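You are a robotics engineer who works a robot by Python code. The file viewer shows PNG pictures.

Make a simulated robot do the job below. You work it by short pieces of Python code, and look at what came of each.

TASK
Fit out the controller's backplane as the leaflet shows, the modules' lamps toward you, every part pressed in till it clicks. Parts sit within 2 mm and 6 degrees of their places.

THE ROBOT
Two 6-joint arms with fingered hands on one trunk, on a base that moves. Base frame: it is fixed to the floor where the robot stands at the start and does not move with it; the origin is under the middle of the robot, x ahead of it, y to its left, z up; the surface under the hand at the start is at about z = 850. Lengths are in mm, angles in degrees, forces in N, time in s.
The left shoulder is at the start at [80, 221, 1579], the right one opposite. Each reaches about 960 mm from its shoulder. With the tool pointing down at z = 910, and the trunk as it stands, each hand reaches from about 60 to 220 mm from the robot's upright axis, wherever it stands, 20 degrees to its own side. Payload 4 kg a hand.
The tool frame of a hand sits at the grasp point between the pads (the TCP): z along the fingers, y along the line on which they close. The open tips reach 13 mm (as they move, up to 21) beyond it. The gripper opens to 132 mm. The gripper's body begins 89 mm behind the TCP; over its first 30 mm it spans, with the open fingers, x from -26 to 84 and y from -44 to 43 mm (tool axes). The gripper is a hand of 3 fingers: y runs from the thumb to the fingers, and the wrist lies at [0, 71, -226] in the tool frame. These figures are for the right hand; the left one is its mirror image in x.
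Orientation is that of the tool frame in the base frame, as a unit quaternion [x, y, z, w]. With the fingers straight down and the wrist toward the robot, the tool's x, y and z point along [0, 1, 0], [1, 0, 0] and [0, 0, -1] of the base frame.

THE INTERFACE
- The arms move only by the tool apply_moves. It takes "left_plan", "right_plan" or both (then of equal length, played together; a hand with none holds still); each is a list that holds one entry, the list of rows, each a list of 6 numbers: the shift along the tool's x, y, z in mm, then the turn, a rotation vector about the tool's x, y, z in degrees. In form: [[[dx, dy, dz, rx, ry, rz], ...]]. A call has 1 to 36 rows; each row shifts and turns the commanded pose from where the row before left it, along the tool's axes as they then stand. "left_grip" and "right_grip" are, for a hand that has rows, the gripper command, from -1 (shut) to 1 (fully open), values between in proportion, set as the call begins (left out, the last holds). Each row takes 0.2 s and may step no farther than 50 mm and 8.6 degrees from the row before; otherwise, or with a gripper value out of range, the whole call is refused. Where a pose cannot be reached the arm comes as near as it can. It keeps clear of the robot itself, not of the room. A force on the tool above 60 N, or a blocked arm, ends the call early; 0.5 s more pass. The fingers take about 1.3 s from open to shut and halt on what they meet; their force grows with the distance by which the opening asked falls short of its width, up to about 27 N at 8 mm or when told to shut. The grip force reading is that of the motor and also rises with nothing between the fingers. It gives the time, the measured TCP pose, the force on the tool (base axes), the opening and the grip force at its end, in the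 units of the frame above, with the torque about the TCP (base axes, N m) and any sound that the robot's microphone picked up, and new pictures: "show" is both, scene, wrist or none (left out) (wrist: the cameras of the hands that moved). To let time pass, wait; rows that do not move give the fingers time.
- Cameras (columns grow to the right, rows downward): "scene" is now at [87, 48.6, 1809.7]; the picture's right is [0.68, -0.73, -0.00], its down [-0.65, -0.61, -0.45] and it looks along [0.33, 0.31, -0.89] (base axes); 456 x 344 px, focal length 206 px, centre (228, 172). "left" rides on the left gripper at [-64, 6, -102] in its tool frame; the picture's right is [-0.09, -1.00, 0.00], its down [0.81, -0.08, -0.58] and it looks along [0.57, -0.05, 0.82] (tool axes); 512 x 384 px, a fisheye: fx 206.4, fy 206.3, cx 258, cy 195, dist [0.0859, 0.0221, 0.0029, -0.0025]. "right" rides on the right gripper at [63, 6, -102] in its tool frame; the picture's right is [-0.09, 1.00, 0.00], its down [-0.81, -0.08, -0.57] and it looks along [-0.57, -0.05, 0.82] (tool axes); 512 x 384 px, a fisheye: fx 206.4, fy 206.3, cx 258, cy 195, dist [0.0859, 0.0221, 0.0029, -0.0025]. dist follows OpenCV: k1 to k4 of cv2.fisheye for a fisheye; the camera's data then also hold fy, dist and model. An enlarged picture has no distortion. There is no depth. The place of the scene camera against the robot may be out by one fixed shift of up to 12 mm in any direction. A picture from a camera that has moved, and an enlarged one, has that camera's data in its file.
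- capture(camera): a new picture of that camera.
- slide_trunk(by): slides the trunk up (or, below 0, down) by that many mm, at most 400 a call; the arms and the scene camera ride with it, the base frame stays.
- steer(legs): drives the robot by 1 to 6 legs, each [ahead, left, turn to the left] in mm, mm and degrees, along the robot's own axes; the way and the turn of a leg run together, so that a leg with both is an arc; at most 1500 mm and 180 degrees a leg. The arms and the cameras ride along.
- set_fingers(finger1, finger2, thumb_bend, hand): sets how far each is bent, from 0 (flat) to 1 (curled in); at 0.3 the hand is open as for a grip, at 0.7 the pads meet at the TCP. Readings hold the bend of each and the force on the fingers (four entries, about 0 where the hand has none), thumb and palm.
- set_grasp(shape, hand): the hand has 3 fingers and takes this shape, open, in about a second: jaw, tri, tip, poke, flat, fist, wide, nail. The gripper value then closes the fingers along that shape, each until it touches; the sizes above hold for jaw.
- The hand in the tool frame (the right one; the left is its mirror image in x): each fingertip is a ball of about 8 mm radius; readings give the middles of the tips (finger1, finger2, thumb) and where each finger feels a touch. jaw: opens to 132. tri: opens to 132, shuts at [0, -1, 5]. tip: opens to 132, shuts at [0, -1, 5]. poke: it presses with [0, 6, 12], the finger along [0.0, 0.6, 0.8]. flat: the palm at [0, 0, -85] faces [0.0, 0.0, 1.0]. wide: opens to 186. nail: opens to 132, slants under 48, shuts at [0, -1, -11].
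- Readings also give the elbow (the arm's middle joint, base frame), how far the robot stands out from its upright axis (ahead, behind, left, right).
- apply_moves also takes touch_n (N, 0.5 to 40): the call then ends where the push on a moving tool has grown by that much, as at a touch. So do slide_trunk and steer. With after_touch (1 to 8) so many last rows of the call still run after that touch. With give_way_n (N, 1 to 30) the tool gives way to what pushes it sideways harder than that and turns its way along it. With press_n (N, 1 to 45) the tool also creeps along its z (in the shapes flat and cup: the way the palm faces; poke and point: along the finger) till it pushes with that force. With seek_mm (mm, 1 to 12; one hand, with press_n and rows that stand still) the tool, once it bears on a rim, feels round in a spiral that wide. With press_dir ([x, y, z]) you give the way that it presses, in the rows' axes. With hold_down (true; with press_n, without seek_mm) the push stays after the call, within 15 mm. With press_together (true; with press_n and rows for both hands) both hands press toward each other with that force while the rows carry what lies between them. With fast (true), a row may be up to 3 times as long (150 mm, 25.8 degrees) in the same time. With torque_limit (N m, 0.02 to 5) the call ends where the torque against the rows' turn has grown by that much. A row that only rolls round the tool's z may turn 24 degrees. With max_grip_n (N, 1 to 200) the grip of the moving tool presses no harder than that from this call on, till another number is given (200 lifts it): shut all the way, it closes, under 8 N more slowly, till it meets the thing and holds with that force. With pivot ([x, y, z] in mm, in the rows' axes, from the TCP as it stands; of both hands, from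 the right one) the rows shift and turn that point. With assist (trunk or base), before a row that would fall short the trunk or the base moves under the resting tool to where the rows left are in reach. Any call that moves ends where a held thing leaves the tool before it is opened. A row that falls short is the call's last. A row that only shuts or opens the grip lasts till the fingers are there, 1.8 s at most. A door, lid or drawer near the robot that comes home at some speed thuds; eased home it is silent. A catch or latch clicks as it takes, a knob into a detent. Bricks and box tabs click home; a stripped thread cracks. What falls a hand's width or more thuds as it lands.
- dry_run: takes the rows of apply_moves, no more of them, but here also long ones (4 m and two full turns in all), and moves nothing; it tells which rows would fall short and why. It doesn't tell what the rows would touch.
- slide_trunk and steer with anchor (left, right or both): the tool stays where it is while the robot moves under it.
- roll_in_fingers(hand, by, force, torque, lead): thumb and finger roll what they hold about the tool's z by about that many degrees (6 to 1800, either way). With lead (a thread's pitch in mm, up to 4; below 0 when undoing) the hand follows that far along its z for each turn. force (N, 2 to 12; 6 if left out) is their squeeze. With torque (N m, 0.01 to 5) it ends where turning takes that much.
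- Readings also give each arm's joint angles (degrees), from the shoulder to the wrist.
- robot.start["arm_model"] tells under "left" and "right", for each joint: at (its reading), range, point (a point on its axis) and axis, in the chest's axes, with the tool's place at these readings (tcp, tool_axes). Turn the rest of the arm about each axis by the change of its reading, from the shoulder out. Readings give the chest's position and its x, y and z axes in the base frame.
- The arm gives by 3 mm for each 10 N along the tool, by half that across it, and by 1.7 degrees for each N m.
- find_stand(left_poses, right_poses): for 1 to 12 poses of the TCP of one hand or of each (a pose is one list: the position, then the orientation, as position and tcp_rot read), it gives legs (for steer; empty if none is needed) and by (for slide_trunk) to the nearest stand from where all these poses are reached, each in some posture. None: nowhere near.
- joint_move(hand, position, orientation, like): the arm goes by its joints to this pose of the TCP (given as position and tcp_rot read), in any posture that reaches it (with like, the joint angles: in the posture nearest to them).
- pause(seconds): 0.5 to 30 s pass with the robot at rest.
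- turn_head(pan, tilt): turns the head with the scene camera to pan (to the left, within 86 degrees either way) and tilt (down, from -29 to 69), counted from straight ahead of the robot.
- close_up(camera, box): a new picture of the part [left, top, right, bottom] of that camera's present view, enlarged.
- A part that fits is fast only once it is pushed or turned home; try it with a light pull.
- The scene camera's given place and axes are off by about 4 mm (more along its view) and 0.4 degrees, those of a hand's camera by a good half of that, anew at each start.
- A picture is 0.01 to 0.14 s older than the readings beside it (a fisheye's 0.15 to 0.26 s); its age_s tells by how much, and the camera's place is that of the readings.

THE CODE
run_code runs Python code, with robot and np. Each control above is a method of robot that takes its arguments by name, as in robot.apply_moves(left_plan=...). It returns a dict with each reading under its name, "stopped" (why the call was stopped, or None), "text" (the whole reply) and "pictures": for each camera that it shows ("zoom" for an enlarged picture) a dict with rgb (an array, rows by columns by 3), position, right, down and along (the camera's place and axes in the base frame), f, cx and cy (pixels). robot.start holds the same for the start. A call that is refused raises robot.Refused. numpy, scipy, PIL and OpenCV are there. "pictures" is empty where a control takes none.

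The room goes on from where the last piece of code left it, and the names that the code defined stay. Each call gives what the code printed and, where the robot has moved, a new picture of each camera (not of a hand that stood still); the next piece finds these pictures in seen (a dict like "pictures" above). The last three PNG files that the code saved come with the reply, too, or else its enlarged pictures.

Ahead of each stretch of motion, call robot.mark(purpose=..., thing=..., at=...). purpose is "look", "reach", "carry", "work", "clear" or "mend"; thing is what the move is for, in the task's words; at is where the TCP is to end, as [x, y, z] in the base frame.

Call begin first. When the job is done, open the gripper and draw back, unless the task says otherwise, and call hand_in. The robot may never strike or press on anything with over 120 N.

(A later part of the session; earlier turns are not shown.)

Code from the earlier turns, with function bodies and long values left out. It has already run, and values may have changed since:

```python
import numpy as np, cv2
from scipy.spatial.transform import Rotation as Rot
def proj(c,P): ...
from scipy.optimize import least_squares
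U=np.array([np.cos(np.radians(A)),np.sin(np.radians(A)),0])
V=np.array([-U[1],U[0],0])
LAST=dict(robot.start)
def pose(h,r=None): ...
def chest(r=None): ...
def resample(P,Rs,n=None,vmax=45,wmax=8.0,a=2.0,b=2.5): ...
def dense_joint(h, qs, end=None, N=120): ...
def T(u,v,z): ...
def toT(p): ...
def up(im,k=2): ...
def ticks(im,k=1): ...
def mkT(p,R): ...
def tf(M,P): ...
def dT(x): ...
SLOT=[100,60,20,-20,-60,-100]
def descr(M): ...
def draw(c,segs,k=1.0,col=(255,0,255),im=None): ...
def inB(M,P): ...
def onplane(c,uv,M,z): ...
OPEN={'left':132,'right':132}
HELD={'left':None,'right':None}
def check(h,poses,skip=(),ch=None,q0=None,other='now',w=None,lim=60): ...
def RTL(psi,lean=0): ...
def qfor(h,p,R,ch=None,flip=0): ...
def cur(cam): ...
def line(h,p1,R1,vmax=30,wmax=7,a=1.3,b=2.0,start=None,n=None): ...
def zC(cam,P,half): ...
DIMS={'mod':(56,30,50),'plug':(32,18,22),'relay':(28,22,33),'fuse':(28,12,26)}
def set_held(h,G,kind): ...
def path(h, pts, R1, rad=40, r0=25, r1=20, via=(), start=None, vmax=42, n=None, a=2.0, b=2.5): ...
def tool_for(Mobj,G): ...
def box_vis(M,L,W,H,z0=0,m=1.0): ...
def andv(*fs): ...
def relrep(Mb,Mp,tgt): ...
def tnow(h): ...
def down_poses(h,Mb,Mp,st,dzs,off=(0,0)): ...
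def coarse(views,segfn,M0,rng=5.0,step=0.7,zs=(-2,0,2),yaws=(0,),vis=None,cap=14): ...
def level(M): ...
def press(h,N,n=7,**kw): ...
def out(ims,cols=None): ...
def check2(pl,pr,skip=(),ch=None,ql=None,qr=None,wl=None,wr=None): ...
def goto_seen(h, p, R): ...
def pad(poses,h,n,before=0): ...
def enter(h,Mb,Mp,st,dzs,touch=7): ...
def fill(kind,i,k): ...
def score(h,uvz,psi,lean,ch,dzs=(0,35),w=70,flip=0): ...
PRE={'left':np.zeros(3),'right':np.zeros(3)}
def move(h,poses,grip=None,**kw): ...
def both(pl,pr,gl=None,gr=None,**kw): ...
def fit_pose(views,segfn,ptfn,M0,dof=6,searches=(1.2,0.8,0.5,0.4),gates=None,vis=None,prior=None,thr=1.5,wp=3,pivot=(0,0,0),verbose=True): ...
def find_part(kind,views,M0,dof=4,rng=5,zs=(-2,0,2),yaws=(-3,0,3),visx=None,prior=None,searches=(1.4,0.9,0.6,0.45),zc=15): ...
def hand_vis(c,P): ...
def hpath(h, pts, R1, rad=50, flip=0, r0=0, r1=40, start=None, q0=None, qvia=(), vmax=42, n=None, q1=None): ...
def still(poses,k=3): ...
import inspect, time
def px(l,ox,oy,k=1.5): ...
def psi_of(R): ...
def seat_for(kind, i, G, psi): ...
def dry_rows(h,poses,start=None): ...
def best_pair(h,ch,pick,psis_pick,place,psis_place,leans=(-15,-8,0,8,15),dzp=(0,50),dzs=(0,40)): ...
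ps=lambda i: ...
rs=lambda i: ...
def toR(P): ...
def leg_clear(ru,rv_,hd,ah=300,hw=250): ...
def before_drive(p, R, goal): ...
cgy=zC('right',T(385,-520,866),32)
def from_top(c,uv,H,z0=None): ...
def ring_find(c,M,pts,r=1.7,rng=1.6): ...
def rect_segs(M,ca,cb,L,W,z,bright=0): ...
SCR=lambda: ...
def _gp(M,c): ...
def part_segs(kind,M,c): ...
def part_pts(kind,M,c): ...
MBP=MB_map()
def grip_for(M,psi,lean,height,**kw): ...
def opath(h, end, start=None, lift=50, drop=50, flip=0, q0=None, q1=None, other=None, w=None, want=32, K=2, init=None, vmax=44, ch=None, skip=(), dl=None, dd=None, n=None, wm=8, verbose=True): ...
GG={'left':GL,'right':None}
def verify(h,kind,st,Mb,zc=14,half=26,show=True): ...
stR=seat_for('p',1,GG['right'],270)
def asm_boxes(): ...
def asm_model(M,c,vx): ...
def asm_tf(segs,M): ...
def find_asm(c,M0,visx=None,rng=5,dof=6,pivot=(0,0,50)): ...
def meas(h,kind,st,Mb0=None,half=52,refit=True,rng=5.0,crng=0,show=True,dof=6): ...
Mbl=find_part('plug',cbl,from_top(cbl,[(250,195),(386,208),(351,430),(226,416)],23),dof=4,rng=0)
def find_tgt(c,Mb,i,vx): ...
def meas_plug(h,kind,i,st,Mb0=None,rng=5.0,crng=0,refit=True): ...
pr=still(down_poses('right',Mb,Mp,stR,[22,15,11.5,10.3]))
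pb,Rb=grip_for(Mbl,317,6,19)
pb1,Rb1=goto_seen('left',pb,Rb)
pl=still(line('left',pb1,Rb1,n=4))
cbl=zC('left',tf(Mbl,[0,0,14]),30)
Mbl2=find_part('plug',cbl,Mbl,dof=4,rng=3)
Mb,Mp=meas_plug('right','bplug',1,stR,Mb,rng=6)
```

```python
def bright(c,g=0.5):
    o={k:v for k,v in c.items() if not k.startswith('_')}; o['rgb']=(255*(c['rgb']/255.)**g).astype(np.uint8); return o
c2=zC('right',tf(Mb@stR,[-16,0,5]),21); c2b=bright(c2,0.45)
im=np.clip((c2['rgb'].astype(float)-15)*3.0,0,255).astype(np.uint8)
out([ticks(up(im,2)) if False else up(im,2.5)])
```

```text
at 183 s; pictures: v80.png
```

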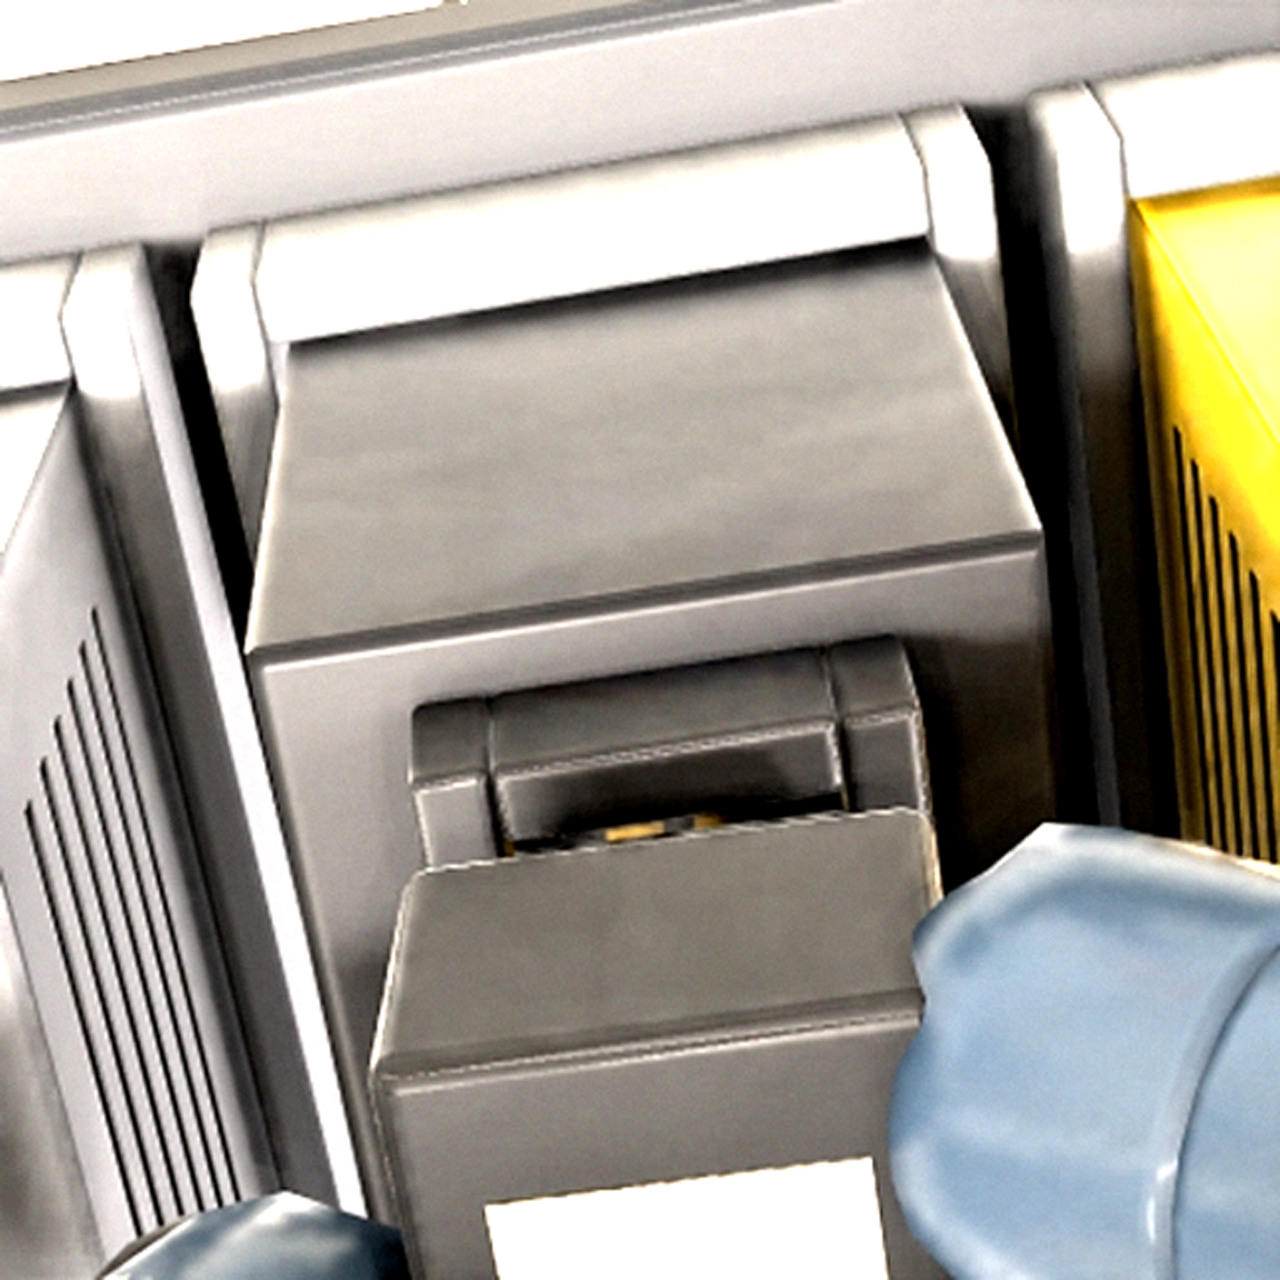

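```python
def pnp4(c,uv,Pl,M0,pivot,wz=0.0):
    Pv=mkT(pivot,np.eye(3)); mk=lambda y:M0@Pv@dT([y[0],y[1],y[2],0,0,y[3]])@np.linalg.inv(Pv)
    s=least_squares(lambda y:np.r_[(proj(c,tf(mk(y-1),np.array(Pl,float)))-uv).ravel(),(y[2]-1)*wz],np.ones(4)); print('res px',s.fun.round(1).tolist()); return mk(s.x-1)
b0=SLOT[1]
uv=px([(246,662),(1043,536),(412,790),(920,708),(413,707),(897,635),(502,840),(848,790)],0,0,2.5)
Pl=[[28,b0+15,51.9],[28,b0-15,51.9],[25.1,b0+9.2,59.75],[25.1,b0-9.2,59.75],[25.1,b0+9.2,51.9],[25.1,b0-9.2,51.9],[22.3,b0+6.4,59.75],[22.3,b0-6.4,59.75]]
Mb=pnp4(c2,uv,Pl,level(Mb),(9,b0,56)); print(descr(Mb)); E=relrep(Mb,Mp,stR)
print(inB(Mb@stR,tf(Mp,[[13,6,1],[13,-6,1],[-13,6,1],[-13,-6,1]])).round(1).tolist())
```

```text
res px [0.3, -1.6, -0.5, -0.9, -0.0, -1.3, -1.1, 0.1, 0.7, 0.4, -0.2, -0.8, 0.1, 2.8, 0.7, 1.3, -0.0]
([496.65, -226.93, 867.84], [-0.93, 0.0, 0.0])
part vs seat: da,db,dz [-1.88, 0.37, 10.74] roll,pitch,yaw [4.19, 1.1, -0.04]
[[11.2, 6.3, 11.9], [11.1, -5.7, 11.1], [-14.8, 6.3, 12.4], [-14.9, -5.7, 11.6]]
at 183 s; pictures: none, as the robot has not moved
```

```python
print('cam in B',inB(Mb,c2['position']).round(1))
print('plug lower edge on z=70.7',onplane(c2,px([(420,873),(670,842),(915,810)],0,0,2.5),Mb,51.9+10.74+8.3).round(2).tolist())
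print('plug top edge',onplane(c2,px([(385,1085),(650,1050),(915,1015)],0,0,2.5),Mb,51.9+10.74+22.8).round(2).tolist())
print('label',onplane(c2,px([(485,1206),(872,1158)],0,0,2.5),Mb,51.9+10.74+23.2).round(2).tolist())
sg,D,Gd=asm_model(Mb,c2,hand_vis); cc=dict(c2); cc['rgb']=im
out([draw(cc,asm_tf(sg,Mb)+part_segs('bplug',Mp,c2),2.0)])
```

```text
cam in B [ 74.5  58.  186.9]
plug lower edge on z=70.7 [[26.44, 68.52, 70.94], [26.17, 60.13, 70.94], [25.96, 51.9, 70.94]]
plug top edge [[25.93, 69.51, 85.44], [25.74, 61.45, 85.44], [25.55, 53.4, 85.44]]
label [[21.58, 67.24, 85.84], [21.2, 55.27, 85.84]]
at 183 s; pictures: v81.png
```

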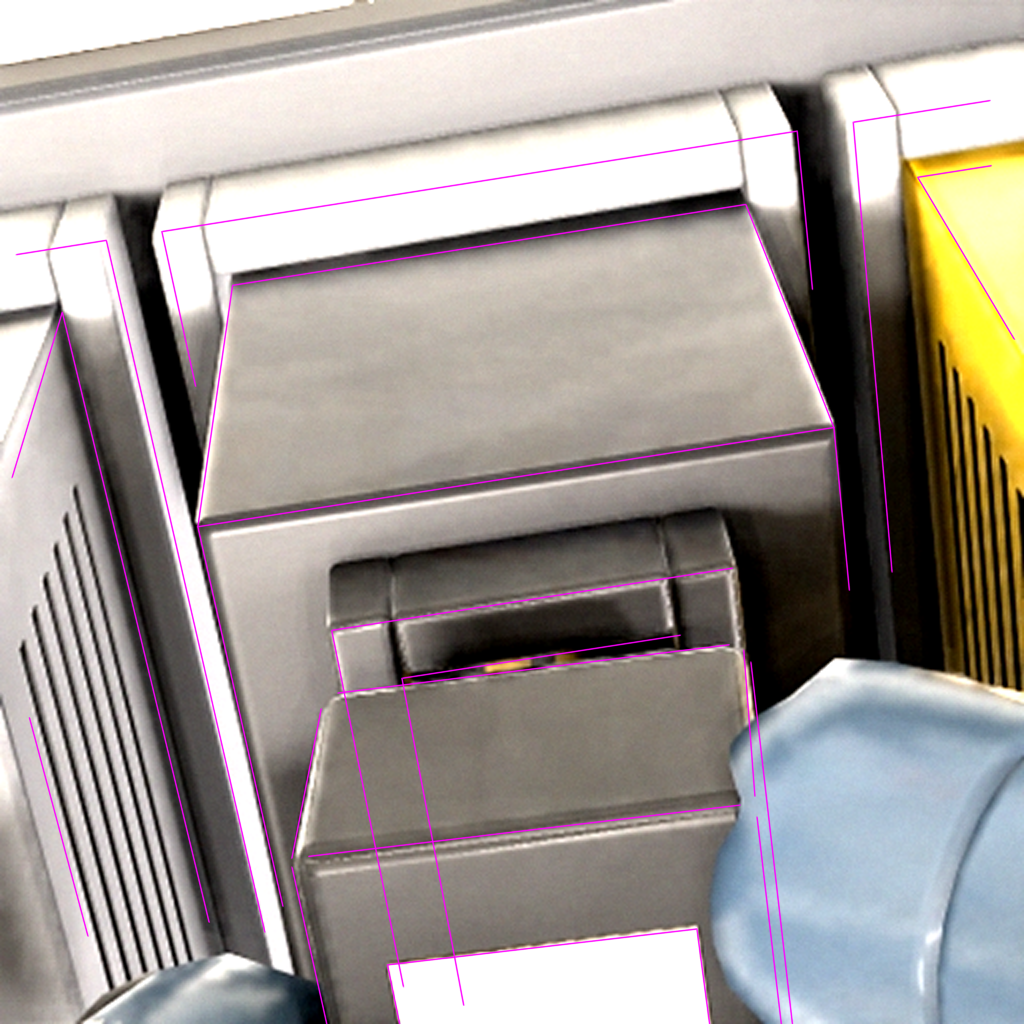

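```python
Mb=Mb@dT([0.35,0,0.5,0,0,0.3])
robot.mark(purpose='work',thing='black plug',at=(pose('right')[0]-[0,0,10]).tolist())
r,est=enter('right',Mb,Mp,stR,[10.3,9.5,8,6,4],touch=6)
if est<6.8:
    r=press('right',22,n=8)
cur('right'); c2=zC('right',tf(Mb@stR,[-5,0,10]),30); out([up(bright(c2,0.5)['rgb'],2)])
print(LAST['right_finger forces'],LAST['right_fingertips'])
```

```text
right t=184.6 stop=None uvz=[507.9, -168.8, 946.6] F=[1.6, -0.2, 5.4] w=13.7 q=[-47, 17, 0, 70, 36, -69, 114] chest=1572.5 err=[0.9, 0.0, 1.6]
est dz 5.5
right t=186.3 stop=None uvz=[508.0, -167.6, 939.4] F=[-0.8, -2.7, 20.5] w=16.2 q=[-47, 18, 0, 68, 37, -68, 113] chest=1572.1
  >> right_mean force: [0.82, -2.59, 14.87]
  >> heard: snap
[20.7, 18.5, 0.0, 0.0, 29.7, 0.0] [[12.4, 12.9, 4.4], [-11.6, 14.7, 3.8], [0.1, -13.7, 3.0]]
at 186 s; pictures: scene, right, v82.png
```

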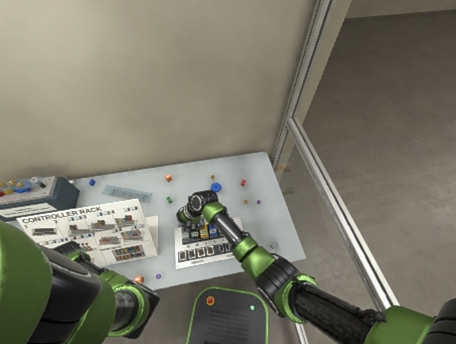

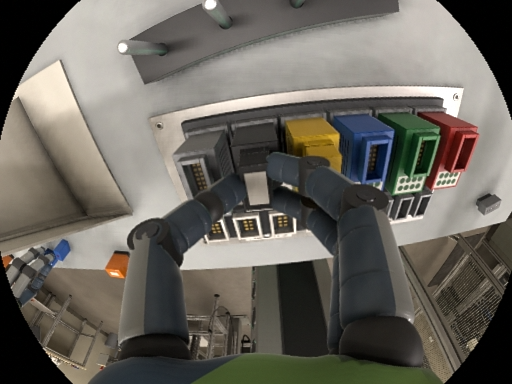

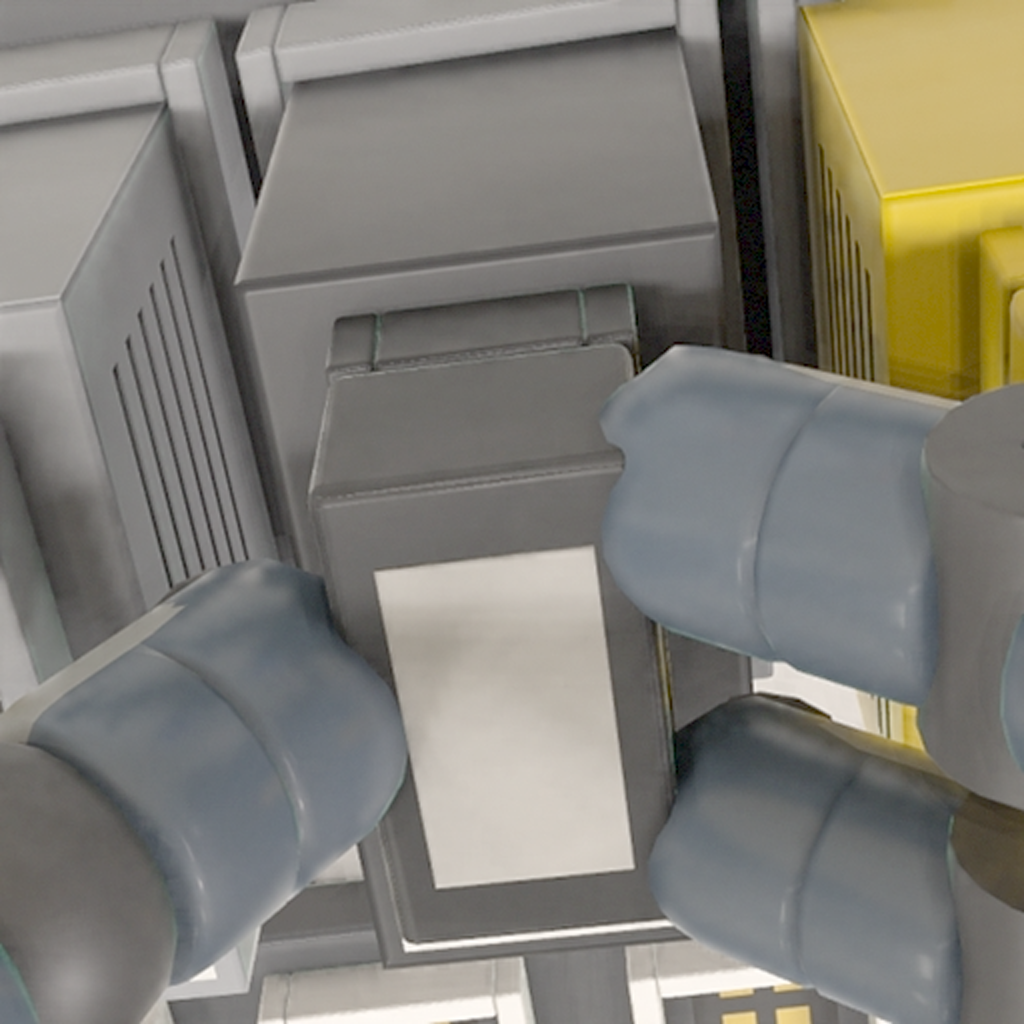

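```python
fill('p',1,'plug'); HELD['right']=None
def release2(h,pts,R1,side=(0,0,0),hp=False,**kw):
    p0,R0=pose(h); F=np.array(LAST[h+'_force'],float); sd=U*side[0]+V*side[1]
    s=(p0+sd+[0,0,3],R0); ps_=[(p0+sd*0.7,R0),s]+(hpath if hp else path)(h,[pts[0]+sd]+list(pts[1:]),R1,start=s,**kw)
    PRE[h]=np.array([0.15*F[0],0.15*F[1],0.46*max(F[2],0)]); return ps_
Mg=from_top(cgy,np.array([(699,288),(885,193),(909,318),(729,408)])-[512,0],23); tg=toT(Mg[:3,3]); print(descr(Mg))
for ln in (-16,-12,-8,-4,0,5): print(ln,score('right',(tg[0],tg[1],872),198,ln,chest(),(0,50,90)),round(score('right',ps(0),270,ln,chest(),(0,40))[0]))
pg,Rg=grip_for(Mg,198,-6,19); p0=pose('right')[0]
pr=still(release2('right',[p0+[0,0,65],pg+[0,0,110],pg+[0,0,42]],Rg,side=(0,1.5),hp=True,rad=60,r0=40,r1=35))
check('right',pr,w=22); print(dry_rows('right',pr))
```

```text
top size [31.2, 17.7]
([383.05, -508.47, 853.7], [108.04, 0.0, 0.0])
-16 (np.float64(16.601448907556403), array([-18.2, -20.7,   0. ,  97.4,   0.5, -34.3, 155.3])) 31
-12 (np.float64(20.970341385279), array([-14.6, -20.2,   0. ,  97.6,   9.2, -36.9, 148.1])) 29
-8 (np.float64(24.55986644950528), array([-11.1, -19.4,   0. ,  97.5,  16.5, -40.1, 142.4])) 26
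-4 (np.float64(23.78695167500426), array([ -7.8, -18.4,   0. ,  97.1,  22.6, -43.7, 138. ])) 23
0 (np.float64(20.64257769227146), array([ -4.7, -17.2,   0. ,  96.3,  27.7, -47.4, 134.7])) 20
5 (np.float64(16.998689071353432), array([ -1. , -15.5,   0. ,  94.8,  33. , -52.2, 131.8])) 15
right rows 18 bad [] end q [-9.0, -21.0, 0.0, 106.0, 18.0, -48.0, 143.0] minmargin 25.4 {'pins': (57, 1), 'plate': (44, 0), 'table': (51, 14), 'm0': (6, 0), 'mf0': (2, 0), 'm1': (6, 0), 'mf1': (-1, 0), 'm3': (42, 0), 'mf3': (42, 0), 'm2': (9, 0), 'mf2': (9, 0), 'p2': (2, 0), 'p1': (-5, 1)}
([], '')
at 186 s; pictures: scene
```

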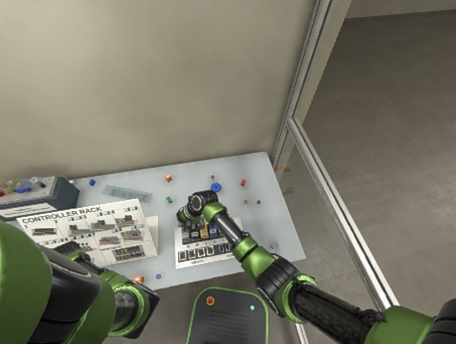

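```python
pg,Rg=grip_for(Mg,198,0,19)
pr=still(release2('right',[p0+[0,0,65],pg+[0,0,110],pg+[0,0,42]],Rg,side=(0,1.2),hp=True,rad=60,r0=40,r1=35))
b=dry_rows('right',pr); print(b)
robot.mark(purpose='reach',thing='grey plug',at=pr[-1][0].tolist())
r=move('right',pr,grip=22)
cur('right'); cgy=zC('right',tf(Mg,[0,0,14]),30); out([up(cgy['rgb'],1.5)])
```

```text
([], '')
right t=190.0 stop=None uvz=[379.8, -511.5, 917.5] F=[0.2, -0.5, 0.0] w=22.2 q=[-3, -19, 0, 105, 26, -55, 137] chest=1573.2 err=[-3.0, -3.0, -1.7]
  >> right_mean force: [0.35, -0.13, -0.34]
at 190 s; pictures: scene, right, v83.png
```

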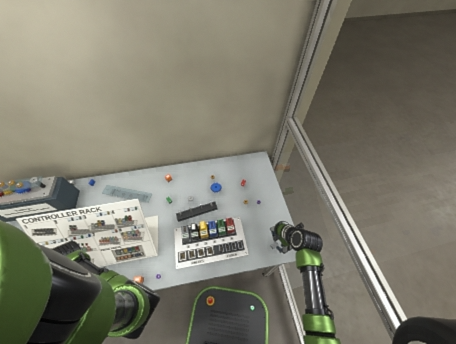

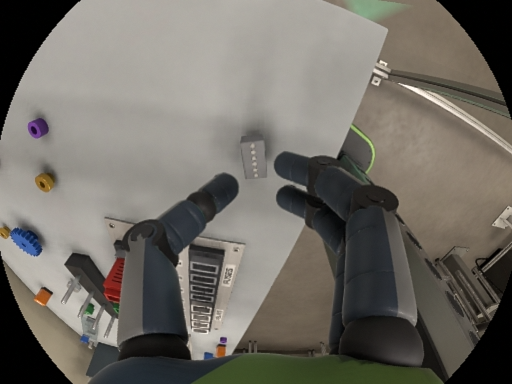

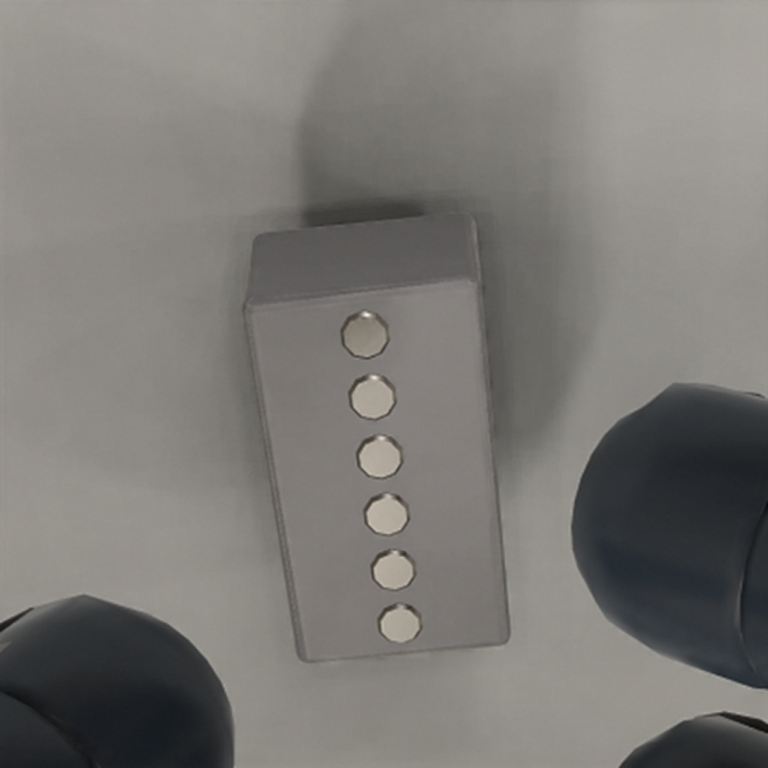

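```python
Mg=find_part('gplug',cgy,from_top(cgy,px([(245,307),(482,279),(511,643),(298,663)],0,0),23),dof=4,rng=0,prior=(0,0,.3,0,0,0)); print(descr(Mg))
pg,Rg=grip_for(Mg,198,0,19.3); pg1,Rg1=goto_seen('right',pg,Rg); print((pg1-pose('right')[0]).round(1))
pb,Rb=grip_for(Mbl2,317,6,19.3); pb1,Rb1=goto_seen('left',pb,Rb); print((pb1-pose('left')[0]).round(1))
p0=pose('right')[0]; pr=still(path('right',[np.r_[pg1[:2],pg1[2]+22],pg1],Rg1,r0=0,r1=15,rad=10,vmax=16),2); n=len(pr)
pl=pad([(pb1,Rb1)],'left',n,before=n-3)
robot.mark(purpose='reach',thing='grey plug',at=pg1.tolist())
r=both(pl,pr,gr=34)
cur('right'); c=zC('right',tf(Mg,[0,0,14]),28); Mg2=find_part('gplug',c,find_part('plug',c,Mg,dof=4,rng=3),dof=4,rng=0); print(descr(Mg2))
print('tips in plug frame',inB(np.linalg.inv(tnow('right'))@Mg2,np.array(LAST['right_fingertips'],float)).round(1).tolist())
out([draw(c,part_segs('gplug',Mg2,c),1.4)])
```

```text
top size [31.3, 17.8]
fit [(286, 6)] med 0.074 inl 0.89
([382.84, -507.65, 854.36], [108.66, 0.0, 0.0])
[ -1.6   3.5 -40.2]
[ 1.  -0.8 -1.9]
left t=191.5 stop=None uvz=[364.7, 271.5, 875.3] F=[0.8, -0.2, 0.2] w=35.9 q=[72, -1, 0, 82, -41, -82, -93] chest=1573.2 err=[-0.9, 0.1, -0.3]
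  >> left_mean force: [0.13, -0.09, -0.18]
right t=191.5 stop=None uvz=[382.6, -505.9, 877.9] F=[-0.7, -0.6, 0.4] w=34.1 q=[-5, -18, 0, 98, 28, -48, 135] chest=1573.2 err=[2.0, 1.9, 0.6]
  >> right_mean force: [0.01, 0.22, 0.0]
fit [(249, 0)] med 0.026 inl 0.97
fit [(250, 6)] med 0.072 inl 0.96
([380.95, -506.94, 855.32], [108.39, 0.0, 0.0])
tips in plug frame [[-11.1, 23.0, 18.9], [12.1, 22.9, 19.5], [-0.0, -28.5, 21.1]]
at 192 s; pictures: scene, right, v84.png
```

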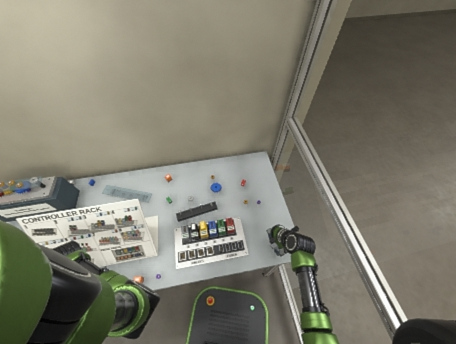

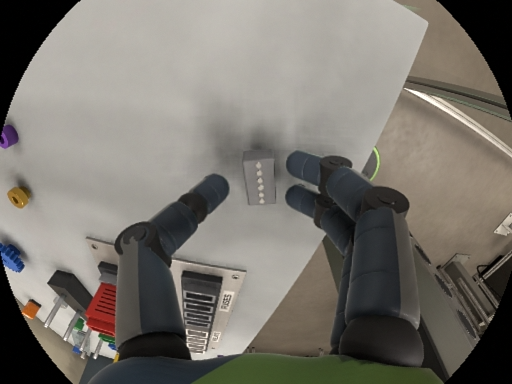

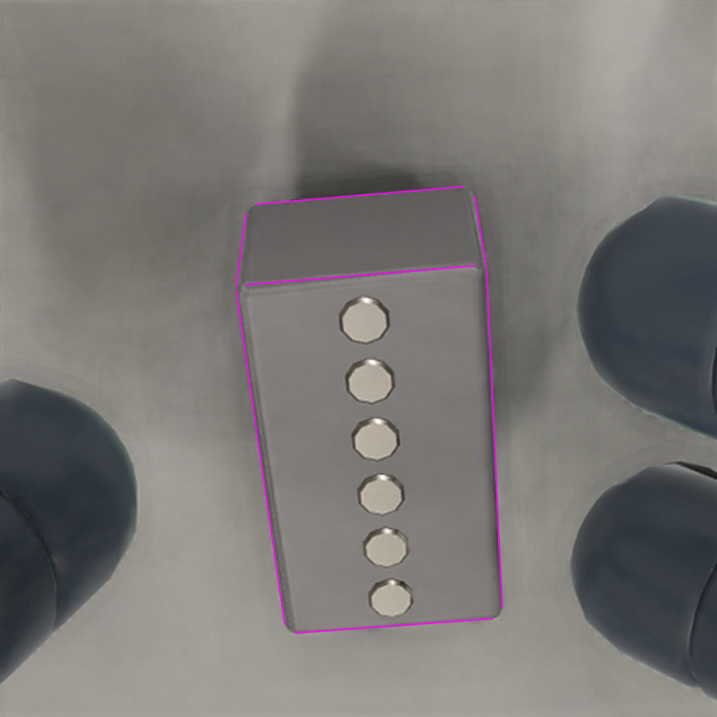

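```python
pg,Rg=grip_for(Mg2,198,0,19.3); pg1,Rg1=goto_seen('right',pg,Rg); print((pg1-pose('right')[0]).round(1))
robot.mark(purpose='reach',thing='grey plug and blue plug',at=pg1.tolist())
r=both([pose('left')]*4,[(pg1,Rg1)]*4,gl=0,gr=0); OPEN['left']=r['left_grip_width']; OPEN['right']=r['right_grip_width']
def got(h,kind,M0,rng=3):
    L,W,H=DIMS[kind]; cur(h); c=zC(h,tf(M0,[0,0,H*0.55]),26 if H<30 else 31)
    M=find_part('plug' if kind=='gplug' else kind,c,M0,dof=6,rng=rng,zc=H/2)
    if kind=='gplug': M=find_part(kind,c,M,dof=6,rng=0)
    GG[h]=np.linalg.inv(tnow(h))@M; set_held(h,GG[h],kind)
    print(descr(M),'tips in part',inB(GG[h],np.array(LAST[h+'_fingertips'],float)).round(1).tolist(),LAST[h+'_finger forces'],LAST[h+'_fingertips'])
    return draw(c,part_segs(kind,M,c),1.5)
out([got('right','gplug',Mg2),got('left','plug',Mbl2)])
```

```text
[-0.9 -2.1 -0.7]
left t=192.9 stop=None uvz=[365.0, 271.4, 875.4] F=[-0.3, 0.4, -0.1] w=16.0 q=[72, -1, 0, 82, -41, -82, -93] chest=1573.1 err=[0.3, -0.1, 0.1]
  >> left_mean force: [0.21, 0.03, 0.04]
right t=192.9 stop=None uvz=[381.3, -507.3, 878.1] F=[0.3, -0.5, 0.3] w=14.8 q=[-5, -18, 0, 98, 28, -48, 134] chest=1573.1 err=[0.7, -0.2, 0.9]
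  >> right_mean force: [0.07, 0.12, 0.46]
fit [(234, 0)] med 0.053 inl 0.93
fit [(227, 6)] med 0.059 inl 0.96
([381.43, -507.04, 854.4], [106.48, 0.28, -2.78]) tips in part [[-12.4, 15.7, 19.6], [12.6, 15.0, 19.1], [0.6, -12.6, 19.2]] [9.2, 10.2, 0.0, 0.0, 19.4, 0.0] [[12.2, 16.3, 4.1], [-12.8, 14.6, 4.7], [0.3, -12.5, 3.1]]
fit [(266, 6)] med 0.048 inl 0.93
([363.7, 270.5, 850.79], [46.48, 0.52, -0.23]) tips in part [[-12.2, -14.0, 20.1], [11.5, -14.7, 18.1], [0.5, 15.0, 20.6]] [8.8, 9.7, 0.1, 0.0, 18.5, 0.1] [[-12.1, 13.0, 4.9], [11.7, 13.4, 4.6], [0.1, -16.2, 3.3]]
at 193 s; pictures: scene, right, left, v85.png
```

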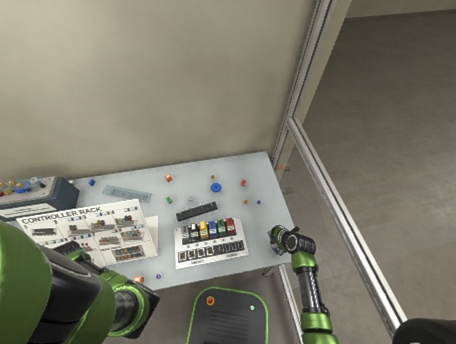

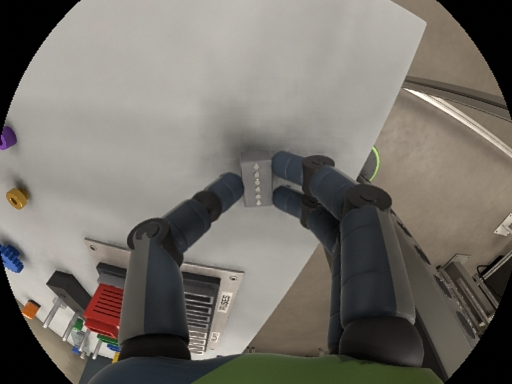

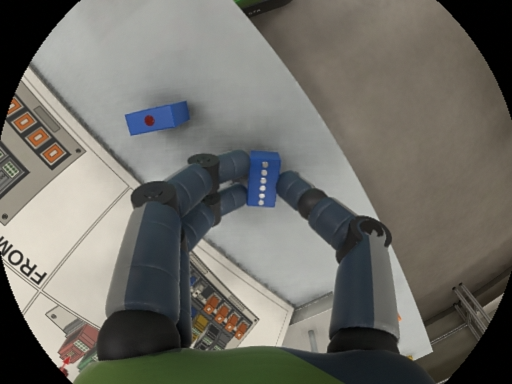

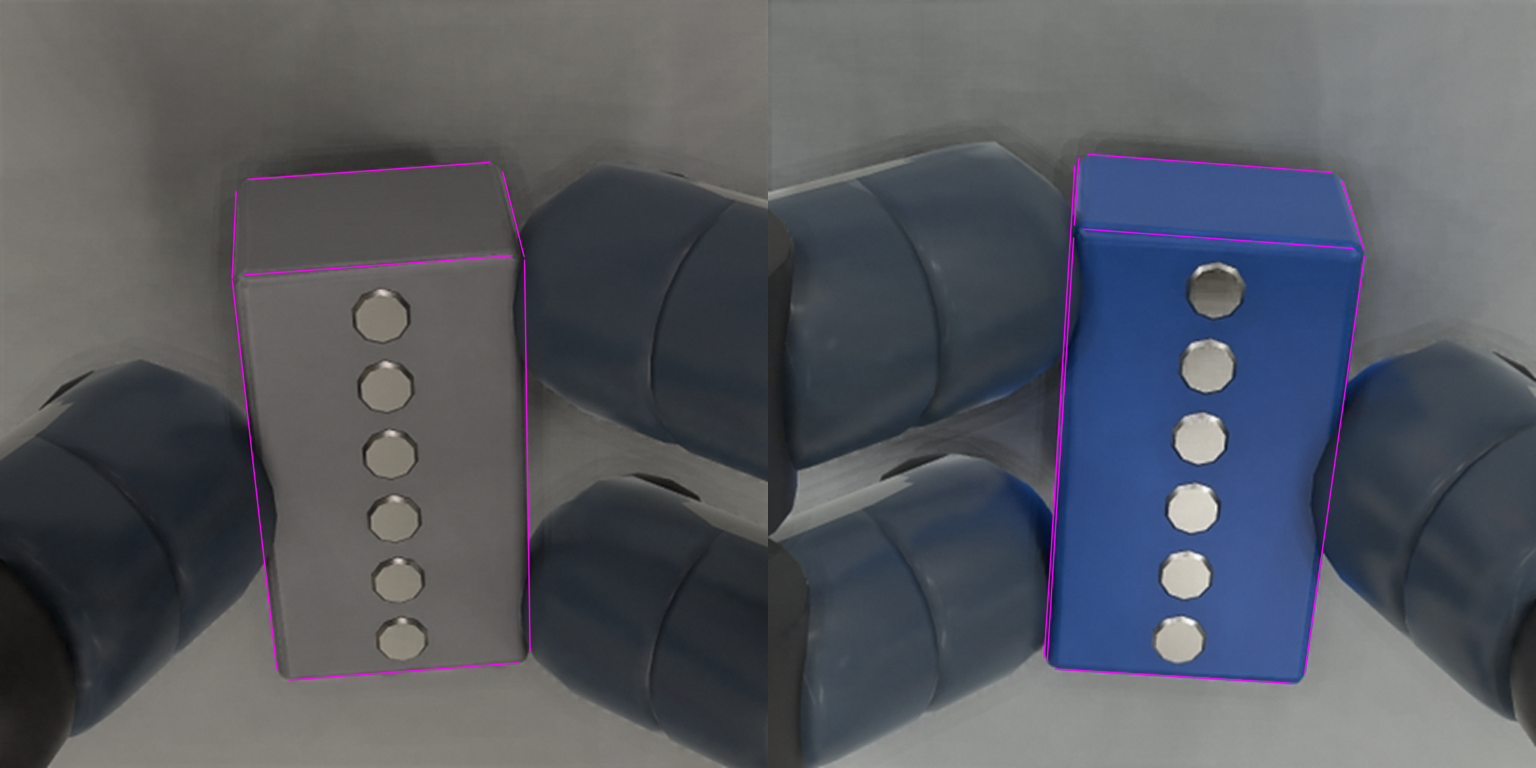

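```python
stR=seat_for('p',0,GG['right'],270); pR,RR=tool_for(MBP@stR@dT([0,0,26,0,0,0]),GG['right']); print(toT(pR).round(),psi_of(RR),qfor('right',pR,RR).round())
p0r=pose('right')[0]
pr=still(hpath('right',[p0r+[0,0,125],pR+[0,0,55],pR],RR,rad=70,r0=30,r1=35,vmax=42))
stL=seat_for('p',3,GG['left'],90); pL,RL=tool_for(MBP@stL@dT([0,0,26,0,0,0]),GG['left']); print(toT(pL).round(),psi_of(RL),qfor('left',pL,RL).round())
p0,R0=pose('left')
for pw,psw in ((T(450,230,1180),175),(T(455,200,1180),165),(T(440,260,1170),170)):
    Rw=RTL(psw,0); print(qfor('left',pw,Rw).round())
    pl=opath('left',(pw,Rw),lift=50,drop=0,K=1,want=35,verbose=False) if False else None
    qa=qfor('left',p0+[0,0,70],R0); P,Rs,Q=dense_joint('left',[qa,qfor('left',pw,Rw)],end=(pw,Rw),N=200)
    pl=resample(P,Rs,vmax=44); check('left',pl,other=None); print([(toT(p).round().tolist()) for p,R in pl[::4]])
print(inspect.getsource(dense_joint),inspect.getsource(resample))
```

```text
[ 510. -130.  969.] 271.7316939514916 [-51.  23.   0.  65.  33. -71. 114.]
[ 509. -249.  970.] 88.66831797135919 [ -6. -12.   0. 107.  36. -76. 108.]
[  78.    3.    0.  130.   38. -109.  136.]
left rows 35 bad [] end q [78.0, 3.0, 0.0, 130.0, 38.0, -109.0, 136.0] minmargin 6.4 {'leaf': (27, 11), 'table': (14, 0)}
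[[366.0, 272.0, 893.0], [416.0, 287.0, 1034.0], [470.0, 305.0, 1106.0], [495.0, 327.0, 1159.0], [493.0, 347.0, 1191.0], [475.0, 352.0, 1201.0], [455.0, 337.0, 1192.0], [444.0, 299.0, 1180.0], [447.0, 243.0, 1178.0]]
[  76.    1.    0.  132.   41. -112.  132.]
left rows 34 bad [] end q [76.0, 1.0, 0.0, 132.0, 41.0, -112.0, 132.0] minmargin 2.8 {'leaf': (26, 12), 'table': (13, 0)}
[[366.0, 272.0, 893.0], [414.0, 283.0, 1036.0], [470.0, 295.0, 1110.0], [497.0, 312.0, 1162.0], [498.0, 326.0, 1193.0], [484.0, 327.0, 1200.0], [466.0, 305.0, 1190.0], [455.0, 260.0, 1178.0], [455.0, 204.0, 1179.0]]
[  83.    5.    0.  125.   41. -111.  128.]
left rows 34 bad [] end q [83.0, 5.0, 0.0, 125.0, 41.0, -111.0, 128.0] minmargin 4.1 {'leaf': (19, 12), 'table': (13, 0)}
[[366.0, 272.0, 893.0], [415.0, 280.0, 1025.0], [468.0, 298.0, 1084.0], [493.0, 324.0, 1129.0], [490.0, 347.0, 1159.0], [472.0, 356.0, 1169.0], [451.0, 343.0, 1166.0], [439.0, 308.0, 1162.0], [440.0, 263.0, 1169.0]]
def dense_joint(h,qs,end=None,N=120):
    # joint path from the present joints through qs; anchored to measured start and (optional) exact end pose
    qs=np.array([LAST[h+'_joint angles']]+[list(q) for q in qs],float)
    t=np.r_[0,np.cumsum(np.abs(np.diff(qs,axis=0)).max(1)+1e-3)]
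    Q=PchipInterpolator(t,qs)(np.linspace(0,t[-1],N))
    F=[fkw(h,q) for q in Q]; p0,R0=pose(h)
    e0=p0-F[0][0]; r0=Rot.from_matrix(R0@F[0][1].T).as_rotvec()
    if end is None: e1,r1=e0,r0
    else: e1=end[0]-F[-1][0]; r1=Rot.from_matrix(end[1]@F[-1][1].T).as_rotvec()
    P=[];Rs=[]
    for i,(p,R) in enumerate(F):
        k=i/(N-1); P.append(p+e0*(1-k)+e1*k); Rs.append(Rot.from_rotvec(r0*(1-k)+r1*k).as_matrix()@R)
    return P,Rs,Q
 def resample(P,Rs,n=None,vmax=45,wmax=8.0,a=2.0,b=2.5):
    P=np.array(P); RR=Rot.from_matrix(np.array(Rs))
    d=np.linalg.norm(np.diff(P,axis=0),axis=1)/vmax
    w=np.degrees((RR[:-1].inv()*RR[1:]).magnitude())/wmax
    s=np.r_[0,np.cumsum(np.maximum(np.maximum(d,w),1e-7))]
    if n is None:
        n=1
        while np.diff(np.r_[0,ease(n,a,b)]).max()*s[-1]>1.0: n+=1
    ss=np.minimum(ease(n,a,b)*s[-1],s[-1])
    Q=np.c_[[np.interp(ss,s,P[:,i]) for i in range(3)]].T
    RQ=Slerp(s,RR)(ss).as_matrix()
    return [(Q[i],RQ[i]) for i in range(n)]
at 193 s; pictures: none, as the robot has not moved
```

```python
pw,Rw=T(445,232,1182),RTL(175,0); qa=qfor('left',p0+[0,0,90],R0); qw=qfor('left',pw,Rw); qm=(qa+qw)/2+[5,-3,0,4,0,0,0]
P,Rs,Q=dense_joint('left',[qa,qm,qw],end=(pw,Rw),N=200); pl=resample(P,Rs,vmax=46,wmax=8.4,a=1.5,b=1.5); n=len(pl); print(n)
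pr=pad(hpath('right',[p0r+[0,0,125],pR+[0,0,55],pR],RR,rad=70,r0=30,r1=35,n=n-6),'right',n)
check2(pl,pr); bl=dry_rows('left',pl); br=dry_rows('right',pr); print(bl,br)
if n<=36 and not bl[0] and not br[0]:
    robot.mark(purpose='carry',thing='grey plug (left hand lifts the blue plug)',at=pR.tolist())
    r=both(pl,pr,max_grip_n=22); print(r['left_finger forces'],r['right_finger forces'])
```

```text
33
left rows 33 bad [] end q [79.0, 3.0, 0.0, 130.0, 38.0, -109.0, 135.0] minmargin 5.7 {'leaf': (41, 0), 'table': (20, 0)}
right rows 33 bad [] end q [-51.0, 23.0, 0.0, 65.0, 33.0, -71.0, 114.0] minmargin 20.2 {'pins': (50, 26), 'table': (8, 0), 'm0': (24, 26), 'mf0': (16, 26), 'm1': (30, 26), 'mf1': (28, 26), 'm2': (58, 26), 'mf2': (58, 26), 'p2': (52, 26), 'p1': (19, 26)}
([], '') ([], '')
left t=200.0 stop=None uvz=[445.1, 232.0, 1182.9] F=[0.1, 0.0, -0.5] w=15.9 q=[80, 2, 0, 131, 39, -110, 135] chest=1572.5 err=[0.1, 0.0, 0.9]
right t=200.0 stop=None uvz=[510.5, -131.0, 967.4] F=[0.1, -0.4, -0.3] w=15.3 q=[-51, 22, 0, 68, 33, -72, 115] chest=1572.5 err=[-0.0, -0.7, -1.3]
[9.7, 9.9, 0.0, 0.0, 19.5, 0.0] [9.7, 11.4, 0.1, 0.0, 21.1, 0.0]
at 200 s; pictures: scene, right, left
```

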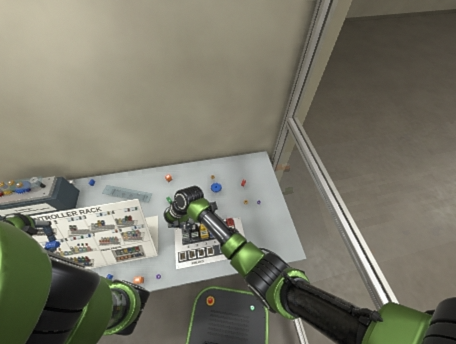

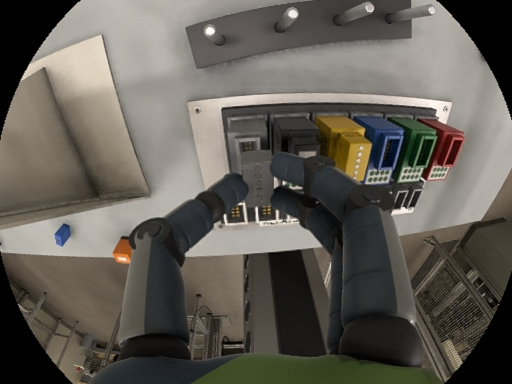

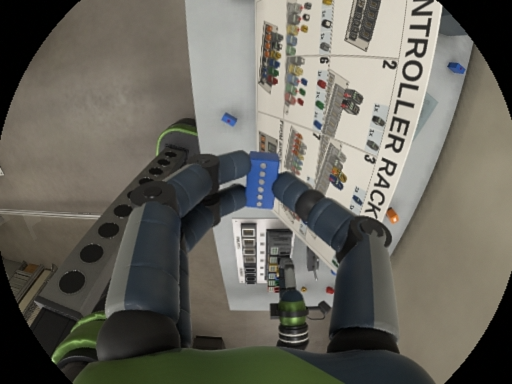

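```python
Mb,Mp=meas_plug('right','gplug',0,stR)
c2=zC('right',tf(Mb@stR,[-12,0,12]),26); out([up(c2['rgb'],2.5)])
```

```text
fit [(193, 6)] med 0.064 inl 0.96
fit [(465, 7)] med 0.132 inl 0.75
slip in hand [ 0.5  0.7 -1.1] 2.2 bp ([498.45, -227.2, 868.45], [-0.3, 0.0, 0.0])
part vs seat: da,db,dz [-2.1, 4.83, 25.64] roll,pitch,yaw [-0.23, 2.31, -0.27]
fit [(191, 2)] med 0.094 inl 0.95
module vs assembly [ 0.3  0.6 -1.7]
part vs seat: da,db,dz [-1.98, 5.34, 27.37] roll,pitch,yaw [-0.23, 2.31, 1.22]
at 200 s; pictures: v86.png, v87.png
```

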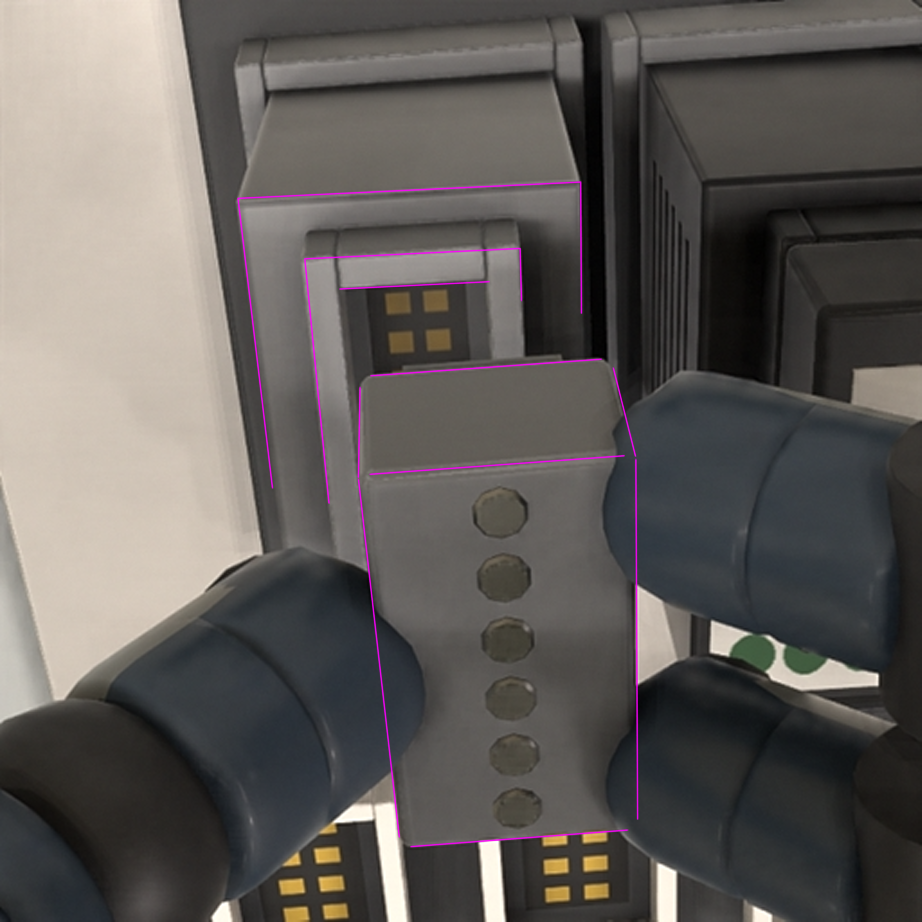

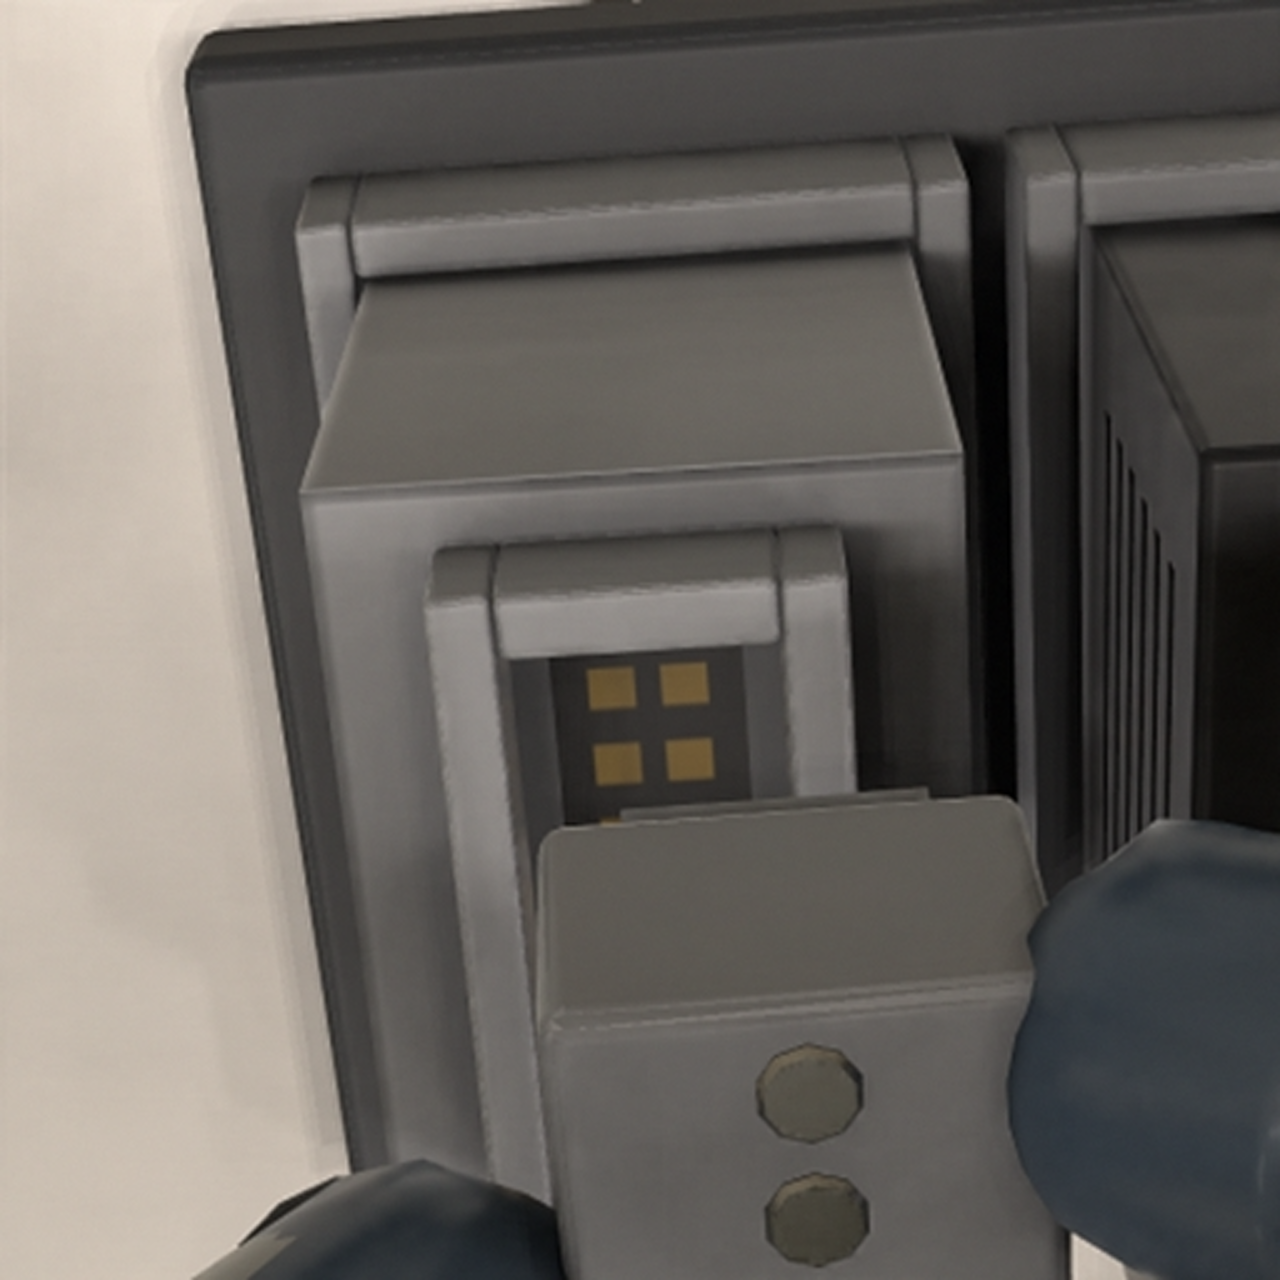

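```python
pr=still(down_poses('right',Mb,Mp,stR,[22,15,11.5,10.3]))
robot.mark(purpose='carry',thing='grey plug',at=pr[-1][0].tolist())
r=move('right',pr)
def meas_plug2(h,kind,i,st,Mb0,crng=0):
    # close to the socket: the module alone, with a small coarse search
    cur(h); M0=tnow(h)@GG[h]; cp=zC(h,tf(M0,[0,0,13]),26)
    Mp=find_part(kind,cp,M0,dof=6,rng=crng,searches=(0.9,0.6,0.45),prior=(.3,.3,.3,.3,.3,.3),zc=12)
    Gn=np.linalg.inv(tnow(h))@Mp; print('slip',(tf(Gn,[0,0,12])-tf(GG[h],[0,0,12])).round(2),round(float(np.degrees(Rot.from_matrix(Gn[:3,:3]@GG[h][:3,:3].T).magnitude())),2)); GG[h]=Gn
    vx=andv(hand_vis,box_vis(Mp,32,18,23,z0=8,m=1.0),box_vis(Mp,26,12,8,m=1.0))
    c=zC(h,(tf(Mb0@st,[0,0,4])+tf(Mp,[0,0,14]))/2,34); cb=bright(c,0.6) if i==1 else c
    def own(M):
        sg,D,Gd=asm_model(M,c,vx); ow=lambda P:(abs(P[...,1]-SLOT[i])<15.5)&(P[...,2]>20)&(abs(P[...,0])<29)
        return [s for s in sg if ow((s[0]+s[1])/2)],D[ow(D)],Gd[ow(Gd)]
    sg,D,Gd=own(Mb0); M=coarse([cb],lambda M_,c_:asm_tf(sg,M_),Mb0,rng=3.0,step=0.3,zs=(-1.5,-.75,0,.75,1.5),cap=9)
    sg,D,Gd=own(M)
    M=fit_pose([cb],lambda M_,c_:asm_tf(sg,M_),lambda M_,c_:[(tf(M_,D),'dots'),(tf(M_,Gd),'gold')],M,4,(0.6,0.5,0.4),thr=0.8,prior=(0,0,.5,0,0,.3),wp=4,pivot=(9,SLOT[i],52))
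    print('socket moved by',(inB(Mb0,tf(M,[9,SLOT[i],56]))-[9,SLOT[i],56]).round(1)); relrep(M,Mp,st)
    out([draw(cb,asm_tf(sg,M)+part_segs(kind,Mp,c),2.0)]); return M,Mp
Mb1=Mb; Mb,Mp=meas_plug2('right','gplug',0,stR,Mb1)
```

```text
right t=201.7 stop=None uvz=[510.2, -124.6, 950.8] F=[-0.3, -0.3, -0.1] w=15.3 q=[-51, 24, 0, 61, 34, -69, 115] chest=1572.5 err=[0.7, 0.9, 0.4]
  >> right_mean force: [0.16, -0.11, -0.48]
fit [(213, 6)] med 0.06 inl 0.98
slip [ 0.  -0.1  0. ] 0.82
fit [(132, 0)] med 0.058 inl 0.91
socket moved by [ 1.6 -1.5  5.6]
part vs seat: da,db,dz [-1.8, -1.75, 5.09] roll,pitch,yaw [-0.8, 0.3, -1.45]
at 202 s; pictures: scene, right, v88.png
```

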